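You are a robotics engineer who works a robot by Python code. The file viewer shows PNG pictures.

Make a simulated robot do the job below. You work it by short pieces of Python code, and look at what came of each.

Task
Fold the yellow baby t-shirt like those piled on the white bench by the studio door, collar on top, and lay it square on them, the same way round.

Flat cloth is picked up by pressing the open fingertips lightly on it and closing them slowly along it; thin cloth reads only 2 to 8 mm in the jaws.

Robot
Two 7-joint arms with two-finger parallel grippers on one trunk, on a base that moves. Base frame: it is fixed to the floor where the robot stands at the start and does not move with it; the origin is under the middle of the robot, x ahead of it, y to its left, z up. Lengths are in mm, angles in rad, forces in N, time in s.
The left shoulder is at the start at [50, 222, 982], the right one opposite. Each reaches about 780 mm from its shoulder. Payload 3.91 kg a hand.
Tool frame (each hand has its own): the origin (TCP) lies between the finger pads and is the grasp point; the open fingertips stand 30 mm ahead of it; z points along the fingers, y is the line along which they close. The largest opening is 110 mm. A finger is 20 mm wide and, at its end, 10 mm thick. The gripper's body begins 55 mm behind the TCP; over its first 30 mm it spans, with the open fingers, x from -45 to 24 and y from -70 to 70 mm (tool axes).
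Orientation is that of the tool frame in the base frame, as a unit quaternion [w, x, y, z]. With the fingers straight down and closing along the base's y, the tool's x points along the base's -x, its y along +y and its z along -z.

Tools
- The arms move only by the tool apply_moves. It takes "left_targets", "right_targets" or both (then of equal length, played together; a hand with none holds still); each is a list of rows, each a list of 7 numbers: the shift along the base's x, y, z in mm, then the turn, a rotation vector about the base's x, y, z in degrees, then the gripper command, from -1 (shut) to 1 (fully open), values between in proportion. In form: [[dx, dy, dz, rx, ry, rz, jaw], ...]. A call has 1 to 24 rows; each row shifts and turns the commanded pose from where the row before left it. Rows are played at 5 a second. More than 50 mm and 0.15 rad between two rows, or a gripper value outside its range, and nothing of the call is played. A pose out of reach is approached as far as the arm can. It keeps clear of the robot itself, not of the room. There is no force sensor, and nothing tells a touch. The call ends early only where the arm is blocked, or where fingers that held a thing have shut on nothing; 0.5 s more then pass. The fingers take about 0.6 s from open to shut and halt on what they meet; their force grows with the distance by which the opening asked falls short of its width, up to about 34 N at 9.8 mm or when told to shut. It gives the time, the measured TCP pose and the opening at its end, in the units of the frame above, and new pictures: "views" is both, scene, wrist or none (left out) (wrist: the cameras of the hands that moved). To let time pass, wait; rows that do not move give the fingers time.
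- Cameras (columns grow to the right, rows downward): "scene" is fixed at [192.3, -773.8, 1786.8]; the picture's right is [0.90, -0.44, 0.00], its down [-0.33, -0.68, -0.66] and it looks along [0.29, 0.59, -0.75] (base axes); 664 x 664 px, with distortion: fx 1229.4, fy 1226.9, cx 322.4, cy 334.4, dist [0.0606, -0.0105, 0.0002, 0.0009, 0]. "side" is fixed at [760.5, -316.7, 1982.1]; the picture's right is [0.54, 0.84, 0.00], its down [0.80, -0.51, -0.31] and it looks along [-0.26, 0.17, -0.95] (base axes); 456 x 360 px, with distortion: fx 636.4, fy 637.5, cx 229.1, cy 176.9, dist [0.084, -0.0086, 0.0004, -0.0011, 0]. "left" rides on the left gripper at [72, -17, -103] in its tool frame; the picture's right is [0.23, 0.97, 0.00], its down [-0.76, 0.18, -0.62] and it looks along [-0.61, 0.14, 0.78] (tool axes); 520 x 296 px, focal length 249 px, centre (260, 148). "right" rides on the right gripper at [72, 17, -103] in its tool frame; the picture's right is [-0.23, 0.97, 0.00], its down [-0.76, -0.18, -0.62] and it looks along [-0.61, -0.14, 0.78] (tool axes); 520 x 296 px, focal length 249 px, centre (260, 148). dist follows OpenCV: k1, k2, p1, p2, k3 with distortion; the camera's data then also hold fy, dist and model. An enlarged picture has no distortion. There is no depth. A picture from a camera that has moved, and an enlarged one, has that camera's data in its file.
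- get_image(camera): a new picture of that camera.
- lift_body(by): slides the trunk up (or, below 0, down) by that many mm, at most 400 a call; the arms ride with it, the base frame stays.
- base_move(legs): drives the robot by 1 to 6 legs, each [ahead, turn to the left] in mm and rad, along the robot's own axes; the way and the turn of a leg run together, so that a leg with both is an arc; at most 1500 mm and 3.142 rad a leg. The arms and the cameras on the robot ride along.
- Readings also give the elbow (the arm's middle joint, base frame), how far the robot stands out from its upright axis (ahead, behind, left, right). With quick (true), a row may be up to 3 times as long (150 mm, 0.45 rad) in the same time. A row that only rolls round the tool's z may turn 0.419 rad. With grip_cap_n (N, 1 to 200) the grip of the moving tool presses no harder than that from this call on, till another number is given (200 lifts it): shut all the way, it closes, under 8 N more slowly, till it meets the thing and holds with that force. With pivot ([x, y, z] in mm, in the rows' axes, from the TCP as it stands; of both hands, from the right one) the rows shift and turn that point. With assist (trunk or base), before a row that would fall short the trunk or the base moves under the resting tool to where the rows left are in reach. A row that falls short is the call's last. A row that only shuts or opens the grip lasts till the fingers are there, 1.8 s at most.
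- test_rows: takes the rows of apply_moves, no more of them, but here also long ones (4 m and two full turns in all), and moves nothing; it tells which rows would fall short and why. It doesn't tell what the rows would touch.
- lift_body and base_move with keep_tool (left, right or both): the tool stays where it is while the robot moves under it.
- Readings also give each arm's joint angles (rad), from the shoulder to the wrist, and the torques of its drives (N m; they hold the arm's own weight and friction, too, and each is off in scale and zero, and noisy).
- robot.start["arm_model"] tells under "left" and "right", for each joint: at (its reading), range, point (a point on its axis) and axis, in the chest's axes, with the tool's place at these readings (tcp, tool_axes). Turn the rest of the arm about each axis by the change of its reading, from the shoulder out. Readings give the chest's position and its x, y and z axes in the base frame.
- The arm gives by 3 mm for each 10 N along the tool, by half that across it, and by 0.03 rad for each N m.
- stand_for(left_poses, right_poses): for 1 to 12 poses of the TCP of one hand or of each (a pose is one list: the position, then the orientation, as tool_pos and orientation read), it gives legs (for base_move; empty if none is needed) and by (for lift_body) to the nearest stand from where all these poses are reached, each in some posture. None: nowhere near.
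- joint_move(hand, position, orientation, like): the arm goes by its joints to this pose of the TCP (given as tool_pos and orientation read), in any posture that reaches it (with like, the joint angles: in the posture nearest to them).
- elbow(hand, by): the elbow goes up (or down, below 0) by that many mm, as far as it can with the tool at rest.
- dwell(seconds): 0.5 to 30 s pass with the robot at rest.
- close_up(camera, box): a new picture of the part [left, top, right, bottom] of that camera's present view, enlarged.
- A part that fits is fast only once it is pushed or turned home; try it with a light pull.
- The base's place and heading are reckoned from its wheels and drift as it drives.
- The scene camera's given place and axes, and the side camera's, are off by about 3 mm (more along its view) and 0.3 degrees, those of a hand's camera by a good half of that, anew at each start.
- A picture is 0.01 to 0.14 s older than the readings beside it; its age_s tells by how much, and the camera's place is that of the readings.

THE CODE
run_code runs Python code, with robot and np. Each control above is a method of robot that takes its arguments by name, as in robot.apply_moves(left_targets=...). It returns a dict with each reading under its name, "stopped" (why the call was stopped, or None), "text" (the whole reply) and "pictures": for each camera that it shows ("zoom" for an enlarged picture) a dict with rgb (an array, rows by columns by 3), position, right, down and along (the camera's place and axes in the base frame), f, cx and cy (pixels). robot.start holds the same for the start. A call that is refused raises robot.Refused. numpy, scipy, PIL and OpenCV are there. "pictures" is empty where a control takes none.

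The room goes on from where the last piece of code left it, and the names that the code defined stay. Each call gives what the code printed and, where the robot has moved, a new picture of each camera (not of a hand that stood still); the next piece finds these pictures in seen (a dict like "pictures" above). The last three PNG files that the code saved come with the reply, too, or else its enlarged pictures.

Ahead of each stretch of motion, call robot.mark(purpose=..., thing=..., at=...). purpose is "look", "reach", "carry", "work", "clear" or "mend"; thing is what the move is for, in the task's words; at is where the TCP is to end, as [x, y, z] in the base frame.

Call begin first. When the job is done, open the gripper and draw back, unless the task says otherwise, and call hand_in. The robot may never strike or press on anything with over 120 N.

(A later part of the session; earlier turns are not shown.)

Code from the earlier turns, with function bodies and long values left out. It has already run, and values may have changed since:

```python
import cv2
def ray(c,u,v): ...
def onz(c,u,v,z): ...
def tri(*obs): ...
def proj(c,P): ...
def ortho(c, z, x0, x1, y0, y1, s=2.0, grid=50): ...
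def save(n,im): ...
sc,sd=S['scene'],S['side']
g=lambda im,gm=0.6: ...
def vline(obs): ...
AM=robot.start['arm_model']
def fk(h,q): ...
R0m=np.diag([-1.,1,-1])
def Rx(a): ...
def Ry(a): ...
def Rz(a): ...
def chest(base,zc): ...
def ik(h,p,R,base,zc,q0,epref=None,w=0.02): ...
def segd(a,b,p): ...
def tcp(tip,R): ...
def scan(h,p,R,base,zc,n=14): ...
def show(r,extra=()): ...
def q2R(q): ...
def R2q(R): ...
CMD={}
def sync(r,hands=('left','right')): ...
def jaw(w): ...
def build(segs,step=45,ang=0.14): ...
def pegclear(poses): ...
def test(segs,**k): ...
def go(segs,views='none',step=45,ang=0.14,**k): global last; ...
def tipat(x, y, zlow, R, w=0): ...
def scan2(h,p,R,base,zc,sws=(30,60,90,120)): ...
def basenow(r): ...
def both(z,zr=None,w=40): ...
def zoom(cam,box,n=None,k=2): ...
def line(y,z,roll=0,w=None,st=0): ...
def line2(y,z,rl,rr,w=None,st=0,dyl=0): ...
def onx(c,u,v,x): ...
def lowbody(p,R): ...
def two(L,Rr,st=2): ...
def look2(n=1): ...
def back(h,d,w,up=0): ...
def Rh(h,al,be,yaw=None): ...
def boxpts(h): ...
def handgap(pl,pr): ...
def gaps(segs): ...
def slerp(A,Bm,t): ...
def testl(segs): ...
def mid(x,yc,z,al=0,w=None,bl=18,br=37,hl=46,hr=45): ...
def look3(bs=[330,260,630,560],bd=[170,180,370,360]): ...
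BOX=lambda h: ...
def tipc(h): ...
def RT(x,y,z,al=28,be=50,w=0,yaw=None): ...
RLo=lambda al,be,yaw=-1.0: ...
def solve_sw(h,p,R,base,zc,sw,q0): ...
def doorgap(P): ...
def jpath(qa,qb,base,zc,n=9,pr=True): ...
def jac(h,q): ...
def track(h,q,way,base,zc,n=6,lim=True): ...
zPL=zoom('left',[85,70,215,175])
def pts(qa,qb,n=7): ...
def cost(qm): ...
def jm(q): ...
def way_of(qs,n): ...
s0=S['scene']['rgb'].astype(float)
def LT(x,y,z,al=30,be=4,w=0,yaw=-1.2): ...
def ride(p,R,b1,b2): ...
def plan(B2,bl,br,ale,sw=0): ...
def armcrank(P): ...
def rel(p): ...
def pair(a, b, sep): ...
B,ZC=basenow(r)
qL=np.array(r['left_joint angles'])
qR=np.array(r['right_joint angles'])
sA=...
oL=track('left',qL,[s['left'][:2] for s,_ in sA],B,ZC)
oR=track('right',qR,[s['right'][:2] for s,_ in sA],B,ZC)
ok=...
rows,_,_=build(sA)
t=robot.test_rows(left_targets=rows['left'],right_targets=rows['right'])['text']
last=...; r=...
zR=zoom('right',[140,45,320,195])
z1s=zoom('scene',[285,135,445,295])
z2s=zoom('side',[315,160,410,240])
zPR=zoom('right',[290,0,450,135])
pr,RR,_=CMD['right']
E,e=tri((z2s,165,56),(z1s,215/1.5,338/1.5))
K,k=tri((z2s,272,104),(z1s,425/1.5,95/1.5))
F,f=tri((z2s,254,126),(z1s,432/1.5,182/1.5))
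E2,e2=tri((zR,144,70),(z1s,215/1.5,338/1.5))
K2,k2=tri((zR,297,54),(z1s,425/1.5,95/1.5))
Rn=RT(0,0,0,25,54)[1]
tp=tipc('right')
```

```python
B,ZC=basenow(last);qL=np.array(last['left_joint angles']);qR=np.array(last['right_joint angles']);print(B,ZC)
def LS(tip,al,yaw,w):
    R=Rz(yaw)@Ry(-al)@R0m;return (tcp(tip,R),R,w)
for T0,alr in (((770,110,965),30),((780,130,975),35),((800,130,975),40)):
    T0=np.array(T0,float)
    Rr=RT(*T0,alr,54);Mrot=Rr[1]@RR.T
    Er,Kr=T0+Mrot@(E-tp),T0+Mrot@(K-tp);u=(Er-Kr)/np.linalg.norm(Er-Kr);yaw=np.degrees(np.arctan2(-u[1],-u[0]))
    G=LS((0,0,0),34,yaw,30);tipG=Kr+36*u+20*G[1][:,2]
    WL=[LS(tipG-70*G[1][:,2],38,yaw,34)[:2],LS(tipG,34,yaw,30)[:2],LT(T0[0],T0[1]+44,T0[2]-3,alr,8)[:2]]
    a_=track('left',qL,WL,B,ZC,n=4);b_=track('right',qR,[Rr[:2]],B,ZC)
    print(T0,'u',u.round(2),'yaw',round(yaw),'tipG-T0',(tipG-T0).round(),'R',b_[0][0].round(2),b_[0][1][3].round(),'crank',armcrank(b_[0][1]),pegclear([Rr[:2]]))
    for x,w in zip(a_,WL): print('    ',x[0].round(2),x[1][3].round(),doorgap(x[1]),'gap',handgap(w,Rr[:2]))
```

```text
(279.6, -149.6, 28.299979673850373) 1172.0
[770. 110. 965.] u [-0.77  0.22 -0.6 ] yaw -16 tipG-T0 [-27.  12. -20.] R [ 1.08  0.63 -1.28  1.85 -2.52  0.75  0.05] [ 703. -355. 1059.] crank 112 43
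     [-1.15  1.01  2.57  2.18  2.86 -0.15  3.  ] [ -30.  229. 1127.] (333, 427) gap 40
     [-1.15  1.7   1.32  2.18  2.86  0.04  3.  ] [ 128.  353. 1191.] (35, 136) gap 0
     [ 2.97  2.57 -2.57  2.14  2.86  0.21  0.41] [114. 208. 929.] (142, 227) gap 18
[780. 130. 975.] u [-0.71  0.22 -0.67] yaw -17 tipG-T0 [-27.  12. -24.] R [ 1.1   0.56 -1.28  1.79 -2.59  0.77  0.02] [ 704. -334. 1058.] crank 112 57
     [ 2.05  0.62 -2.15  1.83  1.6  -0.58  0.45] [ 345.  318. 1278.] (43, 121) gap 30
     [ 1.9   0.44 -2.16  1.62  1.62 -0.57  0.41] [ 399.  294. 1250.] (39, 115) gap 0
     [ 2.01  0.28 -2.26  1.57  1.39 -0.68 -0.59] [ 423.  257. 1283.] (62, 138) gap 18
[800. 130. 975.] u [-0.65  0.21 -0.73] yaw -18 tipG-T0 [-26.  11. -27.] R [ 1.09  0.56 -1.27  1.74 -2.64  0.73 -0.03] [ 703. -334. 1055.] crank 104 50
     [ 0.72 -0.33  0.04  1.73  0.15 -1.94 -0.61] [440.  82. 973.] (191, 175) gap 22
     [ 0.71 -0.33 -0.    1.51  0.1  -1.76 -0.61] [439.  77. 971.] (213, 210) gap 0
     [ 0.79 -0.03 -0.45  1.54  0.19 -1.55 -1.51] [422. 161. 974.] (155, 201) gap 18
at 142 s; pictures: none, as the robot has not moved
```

```python
def BX(h,w):
    a=w/2
    return [((-10,10),(a,a+11),(8,30)),((-10,10),(-a-11,-a),(8,30)),((-11,11),(a,a+17),(-55,8)),((-11,11),(-a-17,-a),(-55,8)),
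            ((-25,25),(-71,71),(-105,-55)),((-46,0),(-26,26),(-105,-55)),((-44,44),(-46,46),(-235,-105)),((55,92),((-35,1) if h=='left' else (-1,35)),(-126,-88)),((20,60),(-22,22),(-135,-108))]
def bp(bx): return [np.array([[x,y,z] for x in np.linspace(*b[0],4) for y in np.linspace(*b[1],7) for z in np.linspace(*b[2],7)]) for b in bx]
def hgap(pl,wl,pr,wr):
    bl,br=BX('left',wl),BX('right',wr);m={}
    for (b1,p1,b2,p2,sw) in((bl,pl,br,pr,0),(br,pr,bl,pl,1)):
        for i,pts_ in enumerate(bp(b1)):
            L=((p1[0]+pts_@p1[1].T)-p2[0])@p2[1]
            for j,b in enumerate(b2):
                b=np.array(b);d=np.linalg.norm(np.maximum(0,np.maximum(b[:,0]-L,L-b[:,1])),axis=1).min()
                key='finger' if (i<4 and j<4) else 'body';m[key]=min(m.get(key,1e9),d)
    return round(m['finger']),round(m['body'])
T0=np.array([790.,125,970]);Rr=RT(*T0,28,54);Mrot=Rr[1]@RR.T
Er,Kr=T0+Mrot@(E-tp),T0+Mrot@(K-tp);u=(Er-Kr)/np.linalg.norm(Er-Kr);print(u.round(2),np.linalg.norm(Er-Kr))
def LG(yaw,al,roll,w,s=37,d=20,back=0):
    R=Rz(yaw)@Rx(roll)@Ry(-al)@R0m;tip=Kr+s*u+(d-back)*R[:,2];return (tcp(tip,R),R,w)
for yaw in(-15,-35,-50):
    for roll in(0,-15,-25):
        print(yaw,roll,[hgap(LG(yaw,al,roll,26)[:2],26,Rr[:2],5) for al in(10,20,30)])
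```

```text
[-0.79  0.22 -0.57] 49.9520770338932
-15 0 [(8, 0), (10, 8), (11, 17)]
-15 -15 [(7, 20), (8, 21), (9, 27)]
-15 -25 [(7, 39), (7, 39), (6, 40)]
-35 0 [(15, 6), (16, 18), (15, 32)]
-35 -15 [(14, 21), (15, 29), (15, 42)]
-35 -25 [(14, 38), (14, 42), (13, 48)]
-50 0 [(11, 10), (12, 25), (11, 45)]
-50 -15 [(12, 25), (12, 39), (12, 53)]
-50 -25 [(12, 39), (13, 46), (14, 55)]
at 142 s; pictures: none, as the robot has not moved
```

```python
def via_wrist(A,Bp,n):
    wa,wb=A[0]-190*A[1][:,2],Bp[0]-190*Bp[1][:,2];o=[]
    for s in np.linspace(0,1,n+1)[1:]:
        R=slerp(A[1],Bp[1],s);o.append((wa+(wb-wa)*s+190*R[:,2],R,A[2]+(Bp[2]-A[2])*s))
    return o
H=LG(-38,32,-10,34,back=52)
WLs=via_wrist([CMD['left'][0],CMD['left'][1],64],H,4)
pr0,RR0,_=CMD['right']
WRs=[(pr0+(Rr[0]-pr0)*s,slerp(RR0,Rr[1],s),0) for s in (.3,.6,.85,1)]
sB=[({'left':l,'right':r},3) for l,r in zip(WLs,WRs)]
test(sB)
G=LG(-38,32,-10,34);Fin=LT(T0[0]+1,T0[1]+44,T0[2]-3,28,8)
a_=track('left',qL,[w[:2] for w in WLs]+[G[:2],Fin[:2]],B,ZC,n=3);b_=track('right',qR,[w[:2] for w in WRs],B,ZC,n=3)
for i,x in enumerate(a_):
    wl=(WLs+[G,Fin])[i];wr=WRs[min(i,3)];y=b_[min(i,3)]
    print(wl[0].round(),x[0].round(2),x[1][3].round(),doorgap(x[1]),'gap',hgap(wl[:2],wl[2],wr[:2],5),'| R',y[0].round(2),y[1][3].round(),armcrank(y[1]))
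```

```text
rows 12 peg {'left': 260, 'right': 34}
every row is in reach
[ 666.  230. 1102.] [ 0.65 -0.02 -0.07  2.11  0.21 -1.8  -1.37] [395. 156. 948.] (131, 156) gap (151, 159) | R [ 1.19  0.83 -1.39  2.05 -1.95  0.59 -0.41] [ 704. -408. 1096.] 128
[ 690.  217. 1056.] [ 0.71 -0.12 -0.02  1.88  0.22 -1.92 -1.22] [419. 136. 962.] (144, 140) gap (102, 126) | R [ 1.17  0.74 -1.35  1.93 -2.16  0.63 -0.21] [ 708. -382. 1084.] 113
[ 710.  194. 1028.] [ 0.81 -0.05 -0.09  1.63  0.46 -1.97 -0.88] [428. 163. 981.] (137, 141) gap (64, 90) | R [ 1.15  0.64 -1.32  1.81 -2.31  0.68 -0.09] [ 708. -356. 1074.] 102
[ 731.  168. 1019.] [ 0.93 -0.05 -0.11  1.33  0.69 -1.99 -0.62] [ 447.  172. 1010.] (135, 142) gap (40, 52) | R [ 1.14  0.58 -1.3   1.73 -2.39  0.71 -0.02] [ 708. -339. 1068.] 96
[748. 145. 975.] [ 0.87 -0.09 -0.16  1.27  0.64 -1.86 -0.65] [443. 157. 996.] (151, 164) gap (17, 47) | R [ 1.14  0.58 -1.3   1.73 -2.39  0.71 -0.02] [ 708. -339. 1068.] 96
[777. 165. 993.] [ 0.99  0.07 -0.67  1.39  0.44 -1.68 -1.36] [ 441.  198. 1021.] (117, 174) gap (26, 20) | R [ 1.14  0.58 -1.3   1.73 -2.39  0.71 -0.02] [ 708. -339. 1068.] 96
at 142 s; pictures: scene, side
```

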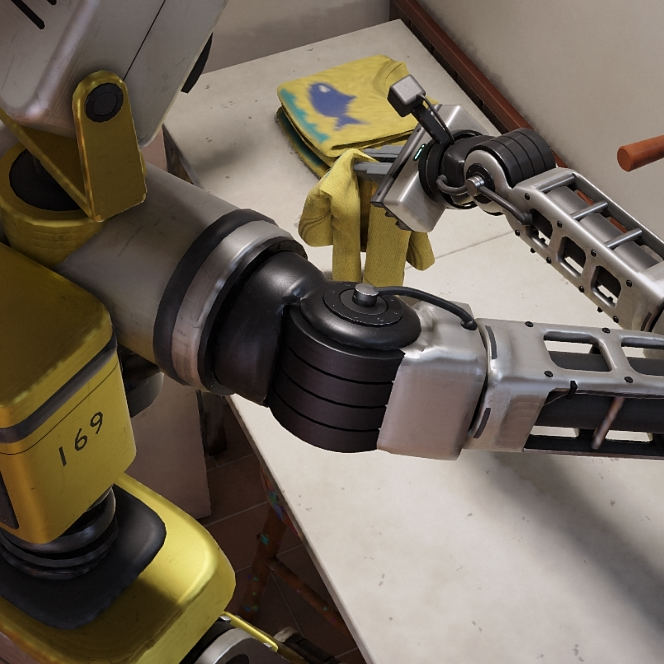

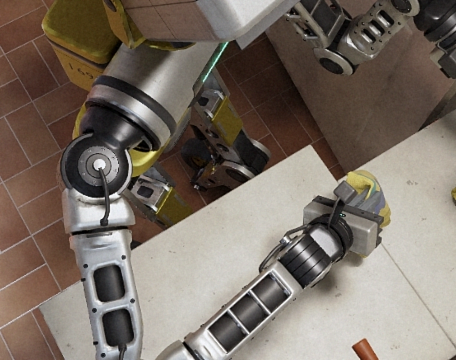

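```python
T0=np.array([790.,125,962]);Rr=RT(*T0,28,54);Mrot=Rr[1]@RR.T
Er,Kr=T0+Mrot@(E-tp),T0+Mrot@(K-tp);u=(Er-Kr)/np.linalg.norm(Er-Kr)
H=LG(-38,44,-8,34,back=50);M=LG(-48,60,-4,46,back=50);M=(M[0]+[-25,45,35],M[1],46)
WLs=via_wrist([CMD['left'][0],CMD['left'][1],64],M,2)+via_wrist(M,H,2)
WRs=[(pr0+(Rr[0]-pr0)*s,slerp(RR0,Rr[1],s),0) for s in (.3,.6,.85,1)]
sB=[({'left':l,'right':r},3) for l,r in zip(WLs,WRs)]
a_=track('left',qL,[w[:2] for w in WLs],B,ZC,n=3)
for i,x in enumerate(a_): print(WLs[i][0].round(),x[0].round(2),x[1][3].round(),doorgap(x[1]),'gap',hgap(WLs[i][:2],WLs[i][2],WRs[i][:2],5))
rows,_,P_=build(sB);t=robot.test_rows(left_targets=rows['left'],right_targets=rows['right'])['text'];print(t,pegclear(P_['right']))
def Lgap(r):
    b,zc=basenow(r);c,Rc=chest(b,zc);t,Rt,P=fk('left',np.array(r['left_joint angles']));P=(Rc@P.T).T+c;print('  L',r['left_joint angles'],'door',doorgap(P));return min(doorgap(P))
robot.mark(purpose='mend',thing='drooping left end of the fold',at=LG(-38,42,-8,34)[0].round().tolist())
if t.startswith('every'):
    go(sB[:2])
    if Lgap(last)>110:
        go(sB[2:],views='both');Lgap(last)
zR=zoom('right',[120,10,340,180]);zL=zoom('left',[130,0,390,170])
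save('o1.png',cv2.resize(np.vstack([g(zR['rgb'],1.),g(zL['rgb'],.8)]),None,fx=2,fy=2,interpolation=cv2.INTER_CUBIC))
```

```text
[ 671.  231. 1056.] [ 0.63 -0.08  0.16  1.94  0.53 -1.84 -1.35] [395. 141. 943.] (89, 88) gap (125, 159)
[ 693.  225. 1024.] [ 0.78 -0.03  0.29  1.43  0.92 -1.96 -1.01] [416. 171. 973.] (79, 40) gap (99, 148)
[ 709.  197. 1012.] [ 0.76 -0.08  0.18  1.48  0.78 -1.93 -0.88] [421. 155. 971.] (109, 82) gap (67, 99)
[ 722.  171. 1002.] [ 0.76 -0.13  0.07  1.49  0.64 -1.92 -0.75] [428. 141. 973.] (139, 124) gap (42, 59)
every row is in reach 30
t 146.0 stopped None
  left [694.8, 219.4, 1025.3] err [ 1.8 -5.8  1.3] rot [ 0.5  0.  -0.3] w 45.5 elbow [391.0, 203.0, 969.0] tq [7.82, 7.09, 3.52, 2.12, 0.64, 0.44, 0.01]
  right [725.3, 66.6, 987.1] err [-0.5 -0.1  0.4] rot [ 0.3  0.2 -0.1] w 4.5 elbow [706.0, -380.0, 1078.0] tq [12.0, 0.06, 7.35, 1.57, -0.22, -0.91, 0.02]
  L [0.747, 0.112, 0.098, 1.435, 1.122, -1.824, -0.922] door (62, 40)
at 147 s; pictures: scene, right, left, side, o1.png
```

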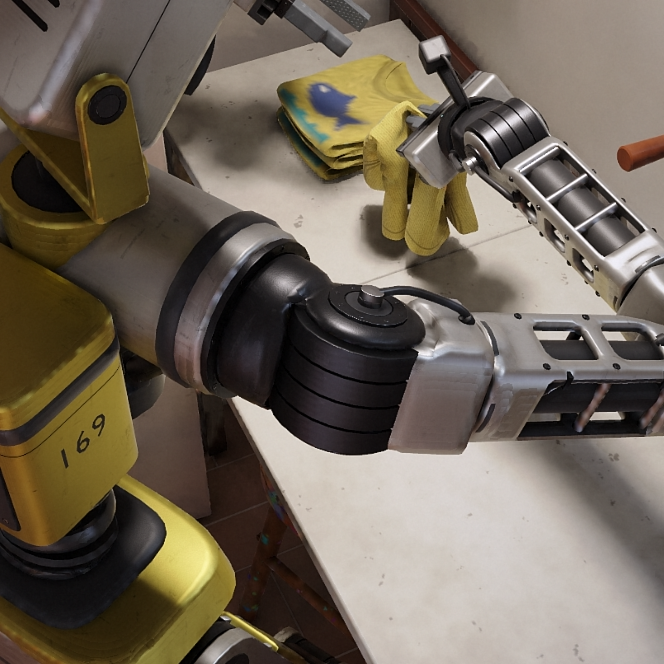

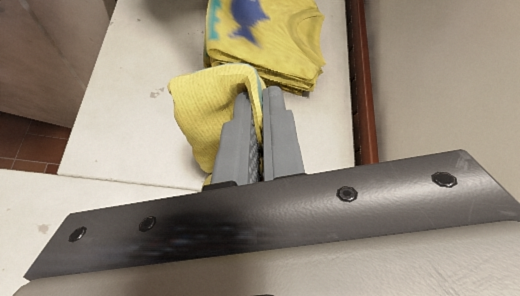

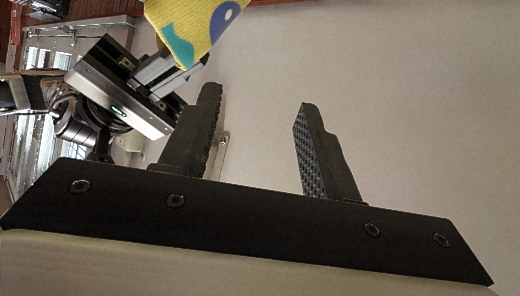

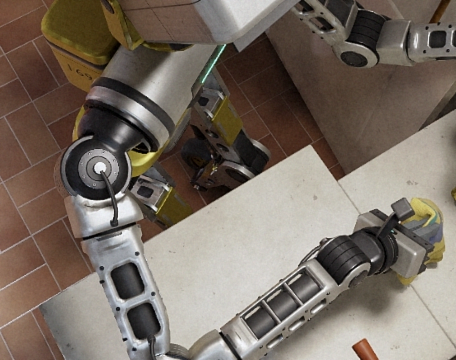

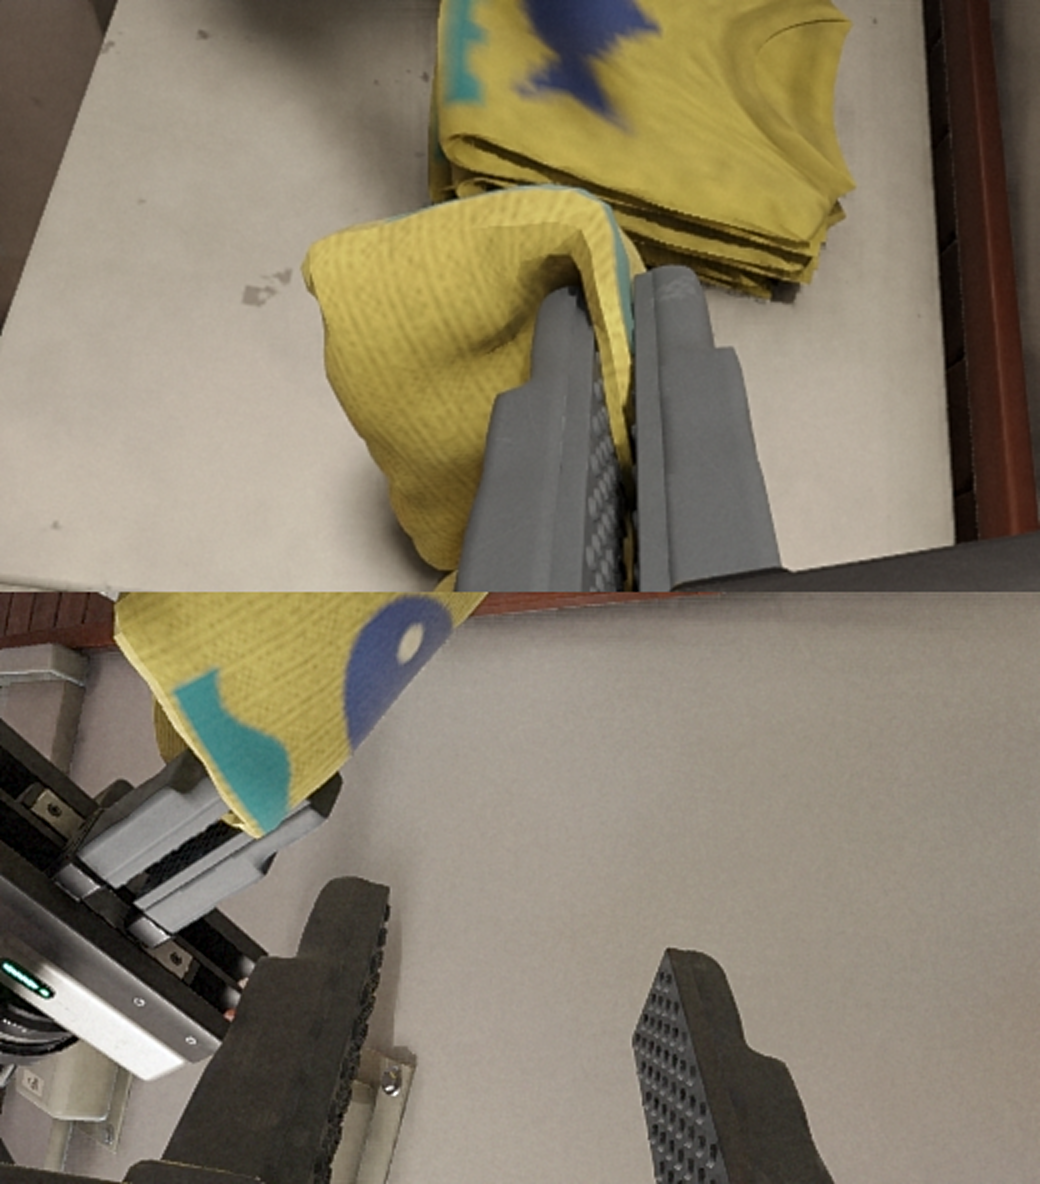

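```python
qL=np.array(last['left_joint angles']);qR=np.array(last['right_joint angles'])
pl,Rl,_=CMD['left'];print('wrist',(pl-190*Rl[:,2]).round())
W1=(pl+np.array([12,-45,-5.]),slerp(Rl,H[1],.3),42)
WLs=[W1]+via_wrist(W1,H,2)
WRs=[(CMD['right'][0]+(Rr[0]-CMD['right'][0])*s,slerp(CMD['right'][1],Rr[1],s),0) for s in (.45,.8,1)]
a_=track('left',qL,[w[:2] for w in WLs],B,ZC,n=3)
for i,x in enumerate(a_): print(WLs[i][0].round(),x[0].round(2),x[1][3].round(),x[1][5].round(),doorgap(x[1]),'gap',hgap(WLs[i][:2],WLs[i][2],WRs[i][:2],5))
if min(doorgap(a_[0][1]))>75:
    go([({'left':WLs[0],'right':WRs[0]},2)],views='scene');Lgap(last)
    s1_=last['pictures']['scene']['rgb'].astype(float)
    for v in (20,60,100,140):
        f=lambda im:(np.argmax(np.abs(np.diff(im[v-4:v+5,140:175].mean((0,2)))))+140);print(v,f(s0),f(s1_))
```

```text
wrist [ 588.  352. 1119.]
[ 705.  180. 1019.] [ 0.71  0.05  0.01  1.54  1.01 -1.8  -0.78] [396. 182. 961.] [ 602.  298. 1127.] (92, 82) gap (61, 88)
[ 714.  175. 1010.] [ 0.74  0.04 -0.05  1.52  0.93 -1.8  -0.7 ] [402. 182. 966.] [ 616.  282. 1132.] (103, 100) gap (51, 70)
[ 722.  171. 1002.] [ 0.77  0.03 -0.11  1.49  0.85 -1.81 -0.63] [409. 181. 972.] [ 630.  267. 1137.] (113, 116) gap (42, 59)
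t 149.4 stopped None
  left [705.5, 179.9, 1018.6] err [ 0.5 -0.3 -0.4] rot [ 0.1 -0.2 -0. ] w 42.5 elbow [389.0, 193.0, 962.0] tq [8.44, 0.11, 0.81, 3.76, 0.45, 0.5, -0.06]
  right [749.7, 82.6, 983.7] err [-1.   0.5  1.1] rot [-0.  -0.1 -0.1] w 4.5 elbow [706.0, -363.0, 1070.0] tq [12.57, 0.39, 7.41, 2.35, -0.32, -0.88, 0.03]
  L [0.714, 0.096, -0.042, 1.536, 1.068, -1.751, -0.756] door (85, 81)
20 147 151
60 153 145
100 158 171
140 163 163
at 150 s; pictures: scene, right, left, side
```

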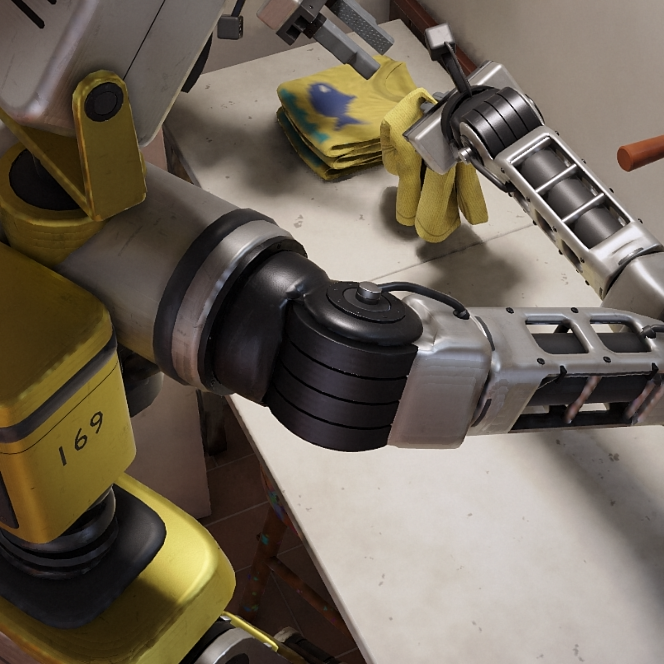

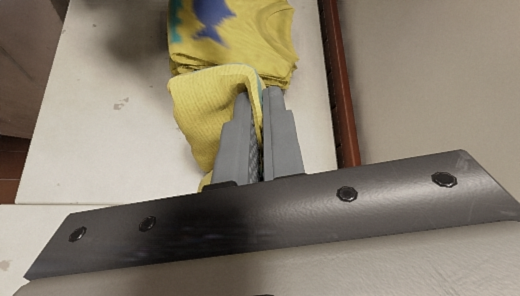

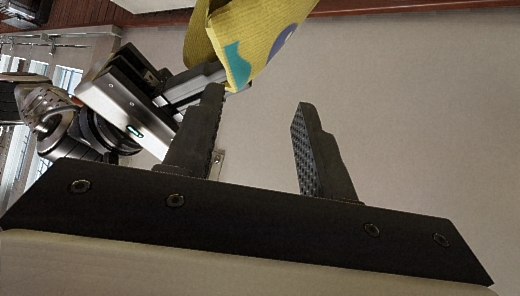

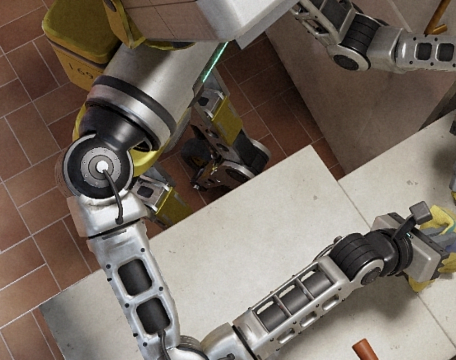

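```python
import copy
AM_true=copy.deepcopy(AM)
def track_soft(h,q,way,n=4):
    # the real arm keeps about 0.27 rad off the wrist and shoulder limits
    rg=AM[h]['range'];old=copy.deepcopy(rg)
    if h=='left': rg[5][0]=min(-1.72,q[5]-1e-3);rg[1][0]=min(-0.1,q[1]-1e-3)
    try: o=track(h,q,way,B,ZC,n=n)
    finally:
        for i in range(7): rg[i][:]=old[i]
    return o
def safe(segs,need=80,pr=True):
    qL=np.array(last['left_joint angles']);W=[s['left'][:2] for s,_ in segs if 'left' in s]
    o=track_soft('left',qL,W);gp=[doorgap(x[1]) for x in o]
    rows,_,P_=build(segs);t=robot.test_rows(**{h+'_targets':rows[h] for h in rows})['text']
    if pr: print('door',gp,'j6',[round(float(x[0][5]),2) for x in o],'miss',round(max(x[2] for x in o)),t,'peg',{h:pegclear(P_[h]) for h in P_})
    return min(min(x) for x in gp)>=need and t.startswith('every')
sB=[({'left':l,'right':r},2) for l,r in zip(WLs[1:],WRs[1:])]
if safe(sB):
    go(sB,views='both');Lgap(last)
zR=zoom('right',[120,0,340,170]);zL=zoom('left',[150,0,370,150]);z1s=zoom('scene',[370,50,530,210])
save('o1.png',cv2.resize(np.vstack([g(zR['rgb'],1.),g(zL['rgb'],.8)]),None,fx=2,fy=2,interpolation=cv2.INTER_CUBIC));save('o2.png',g(z1s['rgb'],.7))
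```

```text
door [(94, 97), (100, 112)] j6 [-1.75, -1.75] miss 0 every row is in reach peg {'left': 266, 'right': 30}
t 151.3 stopped None
  left [721.9, 169.8, 1001.4] err [-0.2 -0.7 -0.4] rot [-0.1 -0.1  0.2] w 33.5 elbow [403.0, 192.0, 973.0] tq [8.32, 0.15, 1.11, 4.01, 0.44, 0.55, -0.1]
  right [780.5, 101.2, 977.5] err [-0.7  0.3 -0.1] rot [ 0.3  0.1 -0.2] w 4.5 elbow [704.0, -339.0, 1058.0] tq [14.41, -0.45, 6.87, 2.39, -0.28, -0.89, -0.01]
  L [0.768, 0.077, -0.159, 1.496, 0.908, -1.763, -0.593] door (104, 114)
at 153 s; pictures: scene, right, left, side, o1.png, o2.png
```

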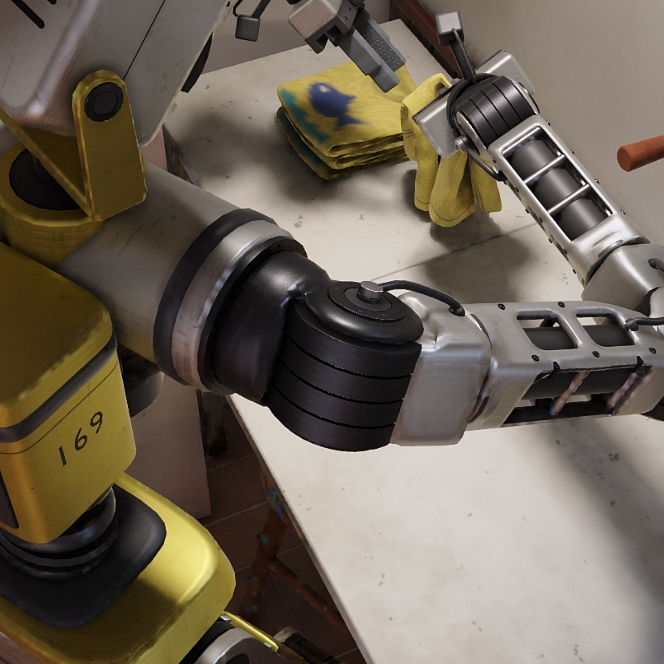

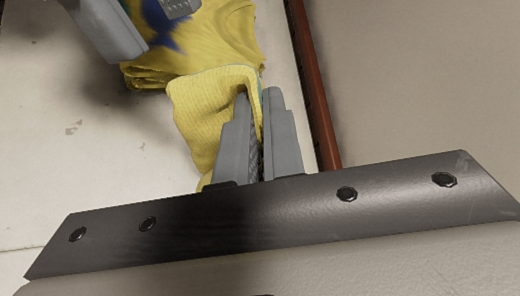

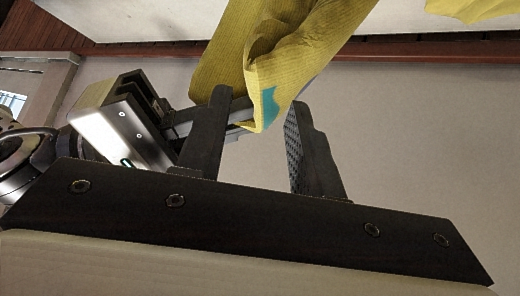

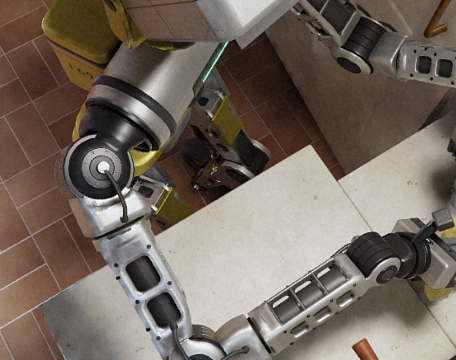

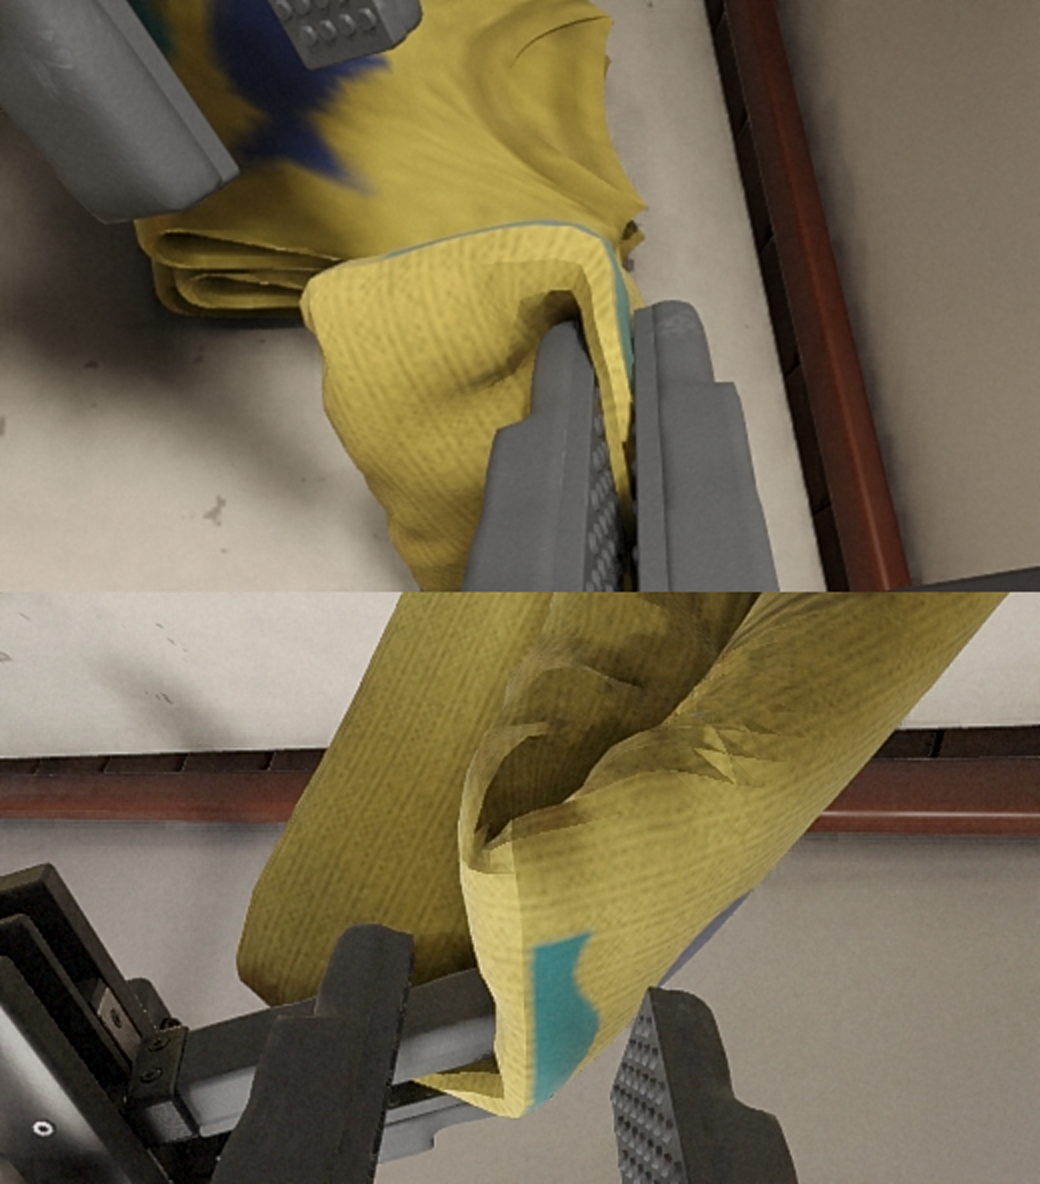

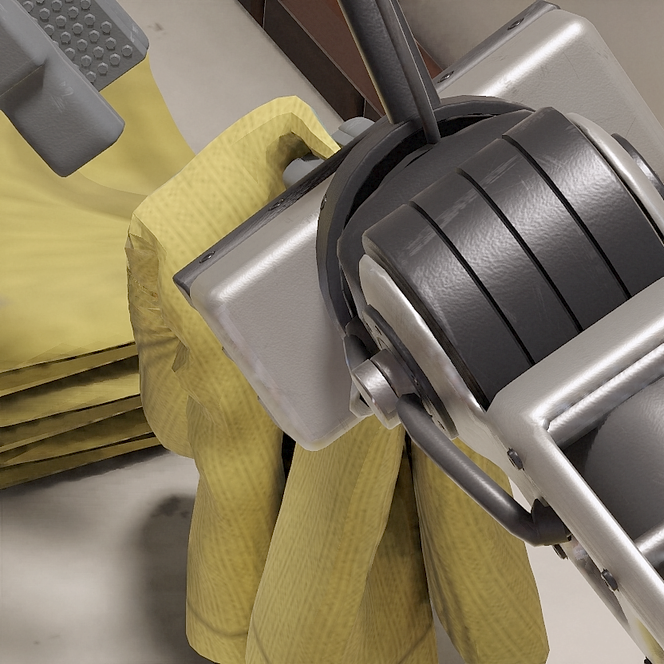

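```python
Eh,e=tri((zR,152,147),(zL,244,140));Kh,k=tri((zR,295,122),(zL,257,259));print(Eh,e,Kh,k,'model',Er.round(),Kr.round())
Er,Kr=Eh,Kh;u=(Er-Kr)/np.linalg.norm(Er-Kr);Ln=np.linalg.norm(Er-Kr);print(u.round(2),Ln)
G=LG(-36,42,-5,34,s=Ln-13,d=23);print('ridge in tool axes',(G[1].T@u).round(2),'gap',hgap(G[:2],34,CMD['right'][:2],5),'tip',(G[0]+30*G[1][:,2]).round())
sG=[({'left':G},4)]
print(safe(sG))
```

```text
[737.1 142.  957.6] [1.9, 1.9] [777.9 134.2 985.9] [1.4, 1.4] model [741. 143. 952.] [780. 132. 980.]
[-0.81  0.16 -0.56] 50.263008266517375
ridge in tool axes [ 0.95 -0.3  -0.06] gap (12, 47) tip [759. 130. 948.]
door [(129, 148)] j6 [-1.65] miss 0 every row is in reach peg {'left': 239}
True
at 153 s; pictures: scene, side
```

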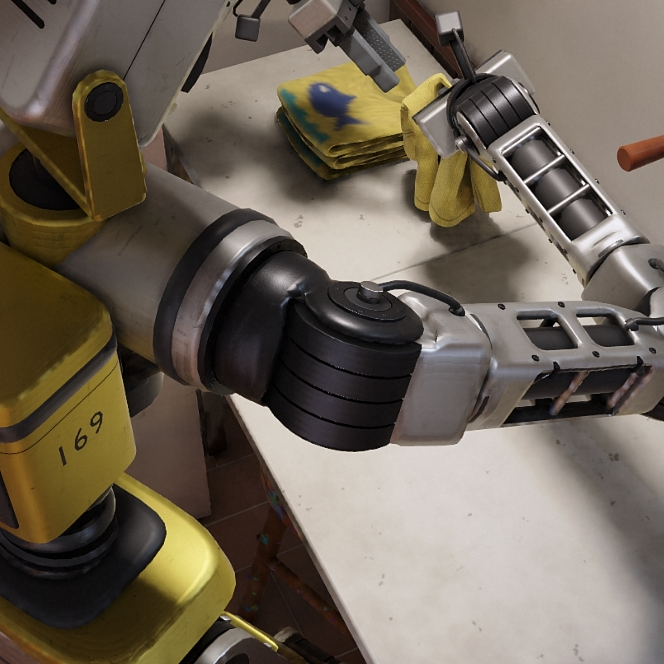

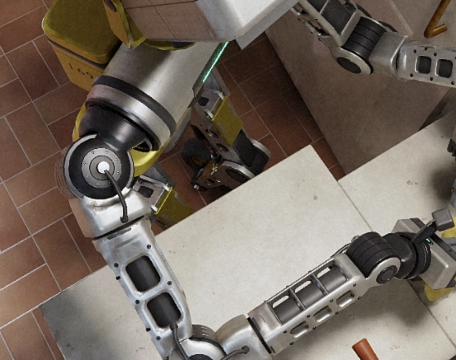

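```python
G=(G[0]+4*G[1][:,1],G[1],34)
go([({'left':G},4)],views='wrist');Lgap(last)
zR=zoom('right',[120,0,340,170]);zL=zoom('left',[150,0,370,150])
save('o1.png',cv2.resize(np.vstack([g(zR['rgb'],1.),g(zL['rgb'],.8)]),None,fx=2,fy=2,interpolation=cv2.INTER_CUBIC))
```

```text
t 154.5 stopped None
  left [746.7, 145.2, 969.2] err [ 0.2 -1.1 -0.6] rot [ 0.2  0.1 -0. ] w 33.5 elbow [407.0, 176.0, 967.0] tq [8.58, -0.44, 0.86, 3.99, 0.33, 0.56, -0.09]
  L [0.747, 0.031, -0.253, 1.445, 0.796, -1.644, -0.599] door (128, 147)
at 155 s; pictures: scene, left, side, o1.png
```

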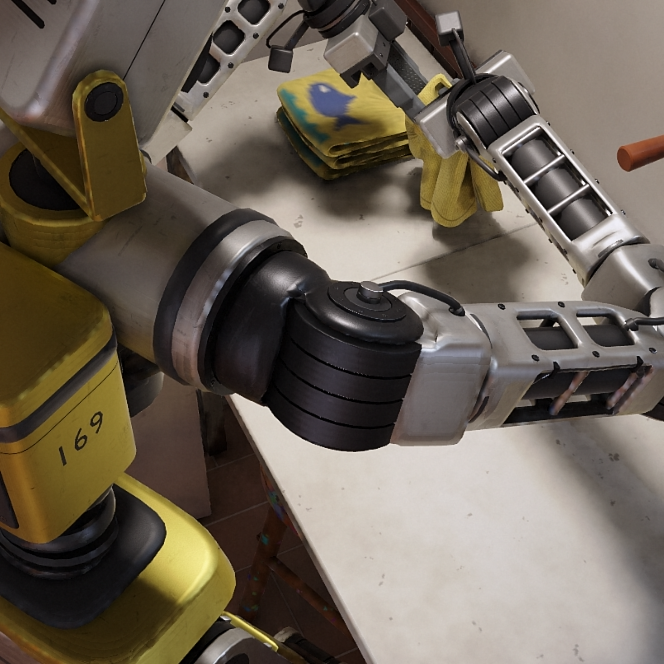

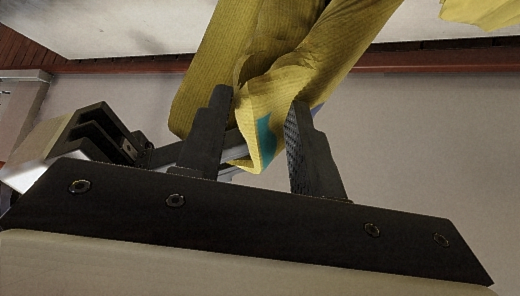

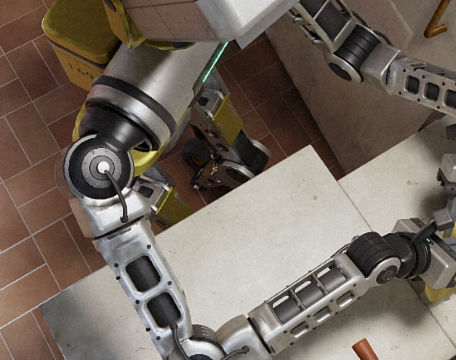

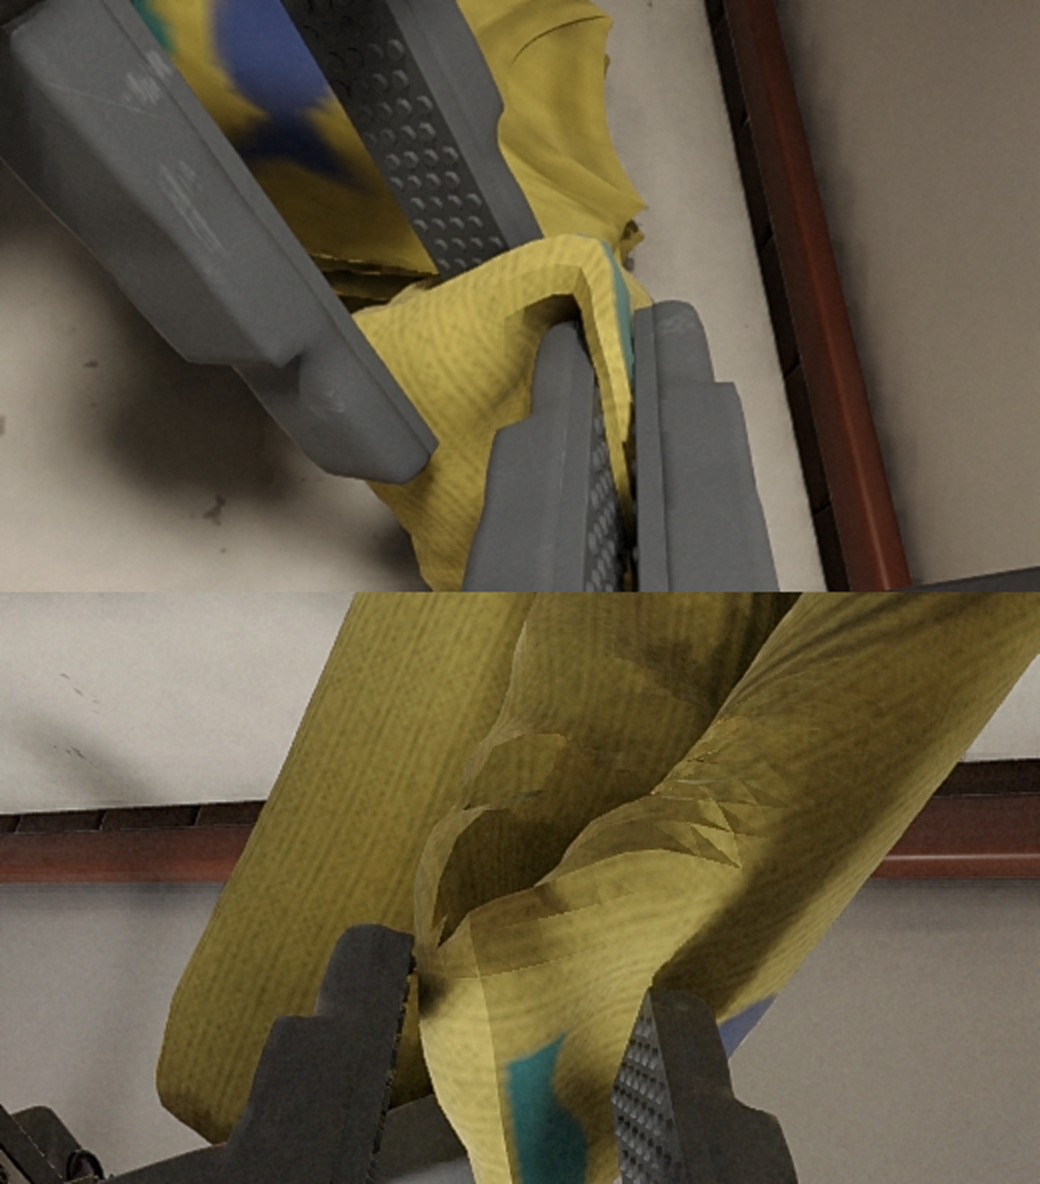

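```python
go([({'left':(G[0]+2*G[1][:,2],G[1],0)},1),({'left':(None,None,0)},1)],views='wrist')
wL=last['left_grip_width']
zL0=zoom('left',[150,0,370,190]);zR0=zoom('right',[120,0,340,170])
save('o1.png',cv2.resize(np.vstack([g(zR0['rgb'],1.),g(zL0['rgb'],.8)]),None,fx=2,fy=2,interpolation=cv2.INTER_CUBIC))
pG,RG,_=CMD['left'];Fin=LT(T0[0]+1,T0[1]+46,T0[2]-1,28,7)
kl=RG.T@(Kr-pG);K1=Fin[0]+Fin[1]@kl;print('kink now',Kr,'kink at the end',K1.round())
Wt=[]
for s in (.25,.5,.75,1):
    R=slerp(RG,Fin[1],s);Wt.append((Kr+(K1-Kr)*s-R@kl,R,0))
sT=[({'left':w},2) for w in Wt]
print([hgap(w[:2],8,CMD['right'][:2],5) for w in Wt],safe(sT))
```

```text
t 156.3 stopped None
  left [747.6, 145.6, 968.5] err [0.1 0.2 0.2] rot [0.2 0.1 0.1] w 5.0 elbow [407.0, 176.0, 967.0] tq [8.51, -1.54, 0.65, 4.26, 0.53, 0.2, -0.04]
kink now [777.9 134.2 985.9] kink at the end [788. 133. 980.]
door [(120, 150), (112, 154), (105, 158), (99, 160)] j6 [-1.66, -1.66, -1.65, -1.62] miss 0 every row is in reach peg {'left': 227}
[(12, 45), (17, 47), (23, 39), (29, 25)] True
at 157 s; pictures: scene, left, side, o1.png
```

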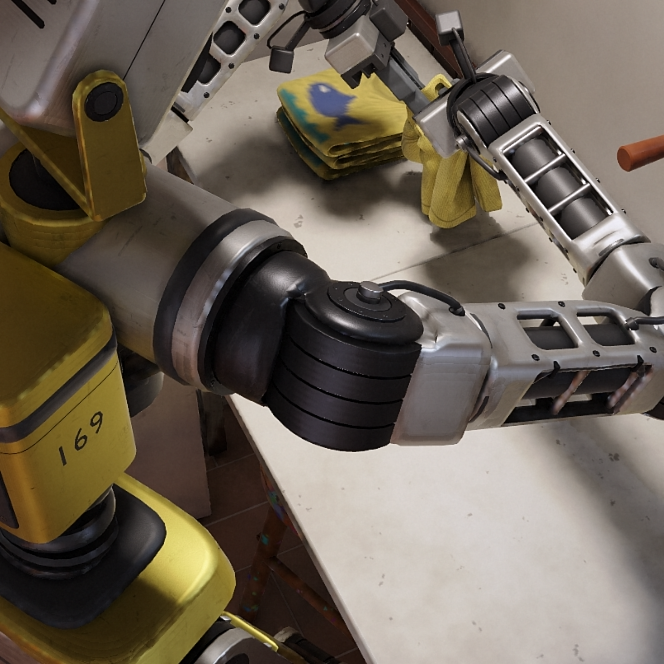

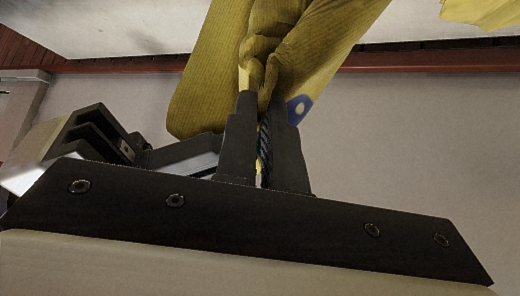

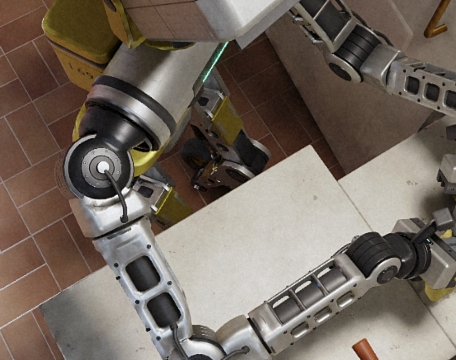

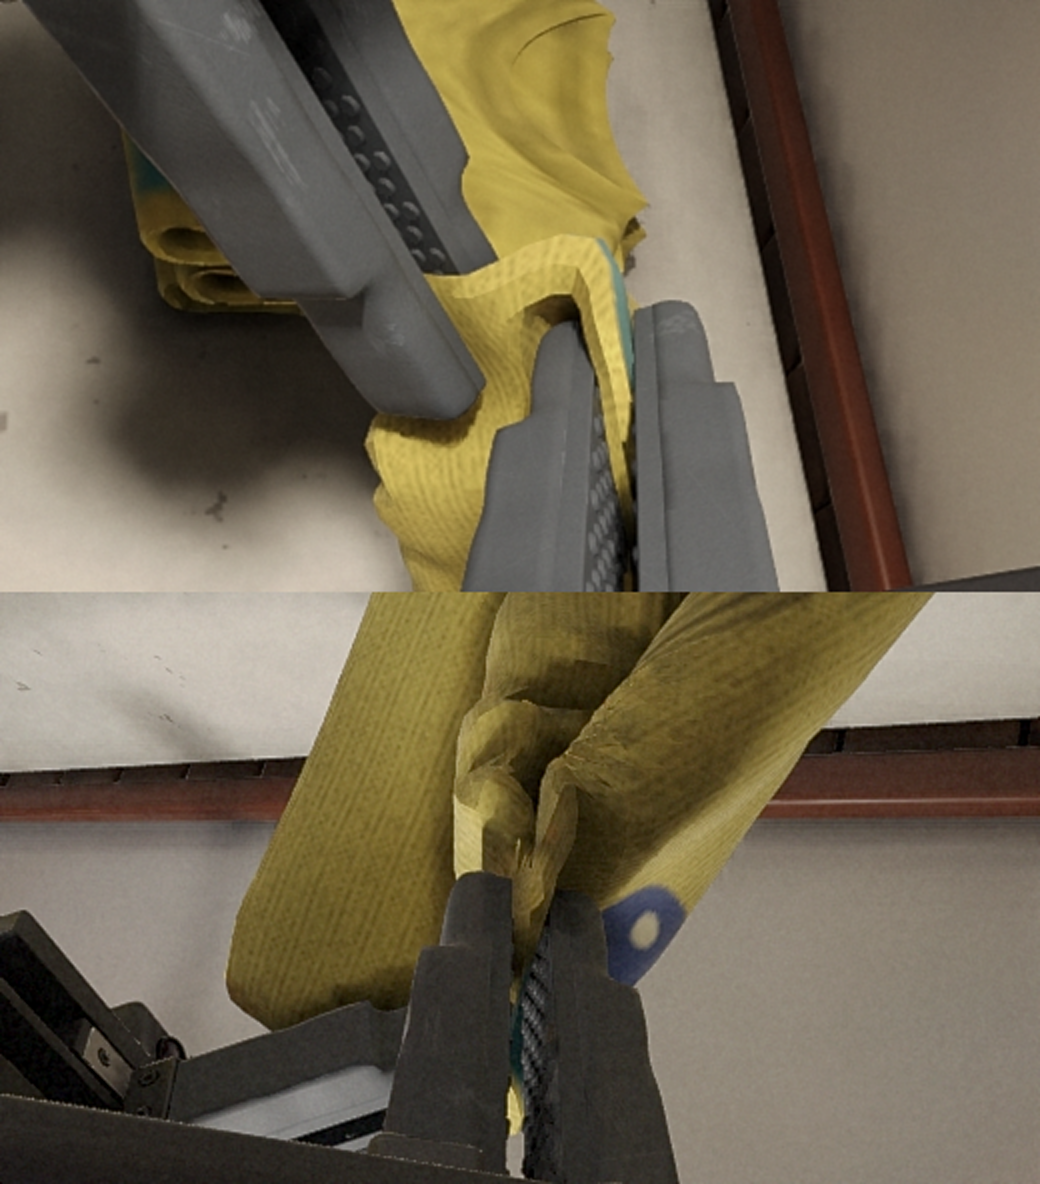

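```python
robot.mark(purpose='mend',thing='yellow baby t-shirt (level the fold between both hands)',at=[777,168,987])
if safe(sT):
    r=go(sT,views='both'); Lgap(last)
```

```text
door [(120, 150), (112, 154), (105, 158), (99, 160)] j6 [-1.66, -1.66, -1.65, -1.62] miss 0 every row is in reach peg {'left': 227}
t 159.9 stopped None
  left [776.5, 167.1, 987.5] err [-0.4 -0.5  0.2] rot [-0.1 -0.2 -0.2] w 5.0 elbow [435.0, 218.0, 1031.0] tq [9.34, -0.49, 2.87, 3.14, -0.23, 0.3, -0.09]
  L [1.028, 0.138, -0.766, 1.391, 0.555, -1.616, -1.3] door (98, 160)
at 160 s; pictures: scene, left, side
```

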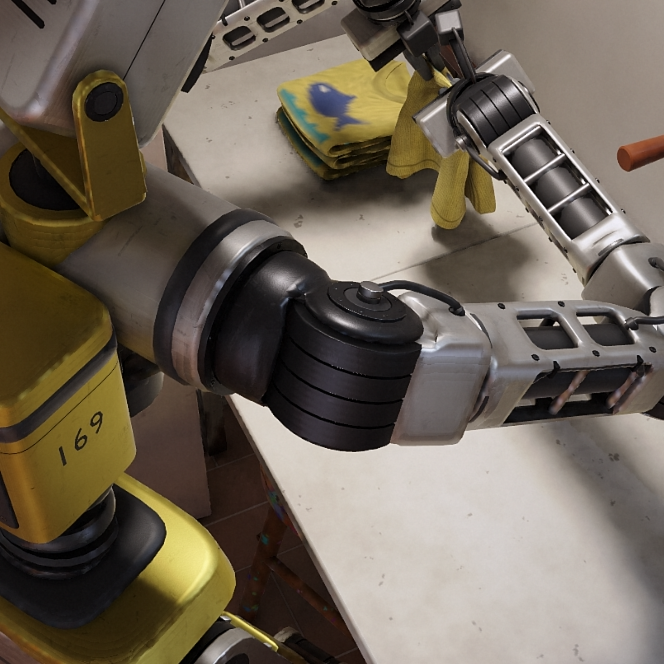

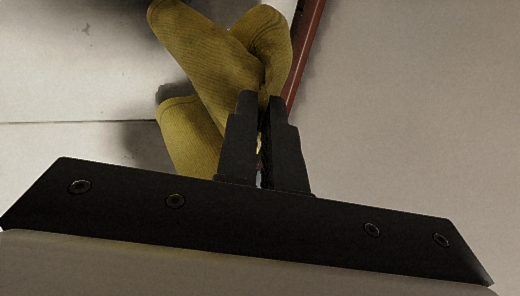

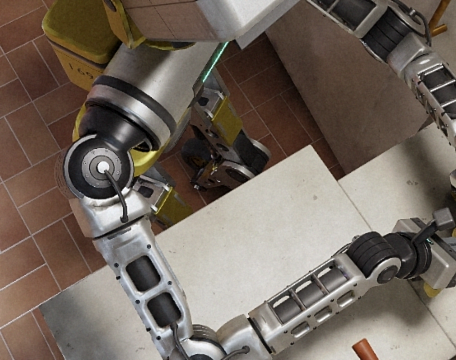

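```python
z=zoom('scene',[340,20,540,240]);save('a.png',g(z['rgb'],0.8))
pr=robot.get_image(camera='right')['pictures']['right'];save('b.png',cv2.resize(g(pr['rgb'],0.7),None,fx=2,fy=2,interpolation=cv2.INTER_CUBIC))
pl=robot.get_image(camera='left')['pictures']['left'];save('c.png',cv2.resize(g(pl['rgb'],0.7),None,fx=2,fy=2,interpolation=cv2.INTER_CUBIC))
print(z['rgb'].shape, pr['position'],pr['along'],pl['position'],pl['along'])
```

```text
(664, 664, 3) [ 739.2   61.8 1091.6] [ 0.3267  0.2712 -0.9054] [ 709.8  227.9 1078.4] [ 0.5155 -0.5187 -0.682 ]
at 161 s; pictures: a.png, b.png, c.png
```

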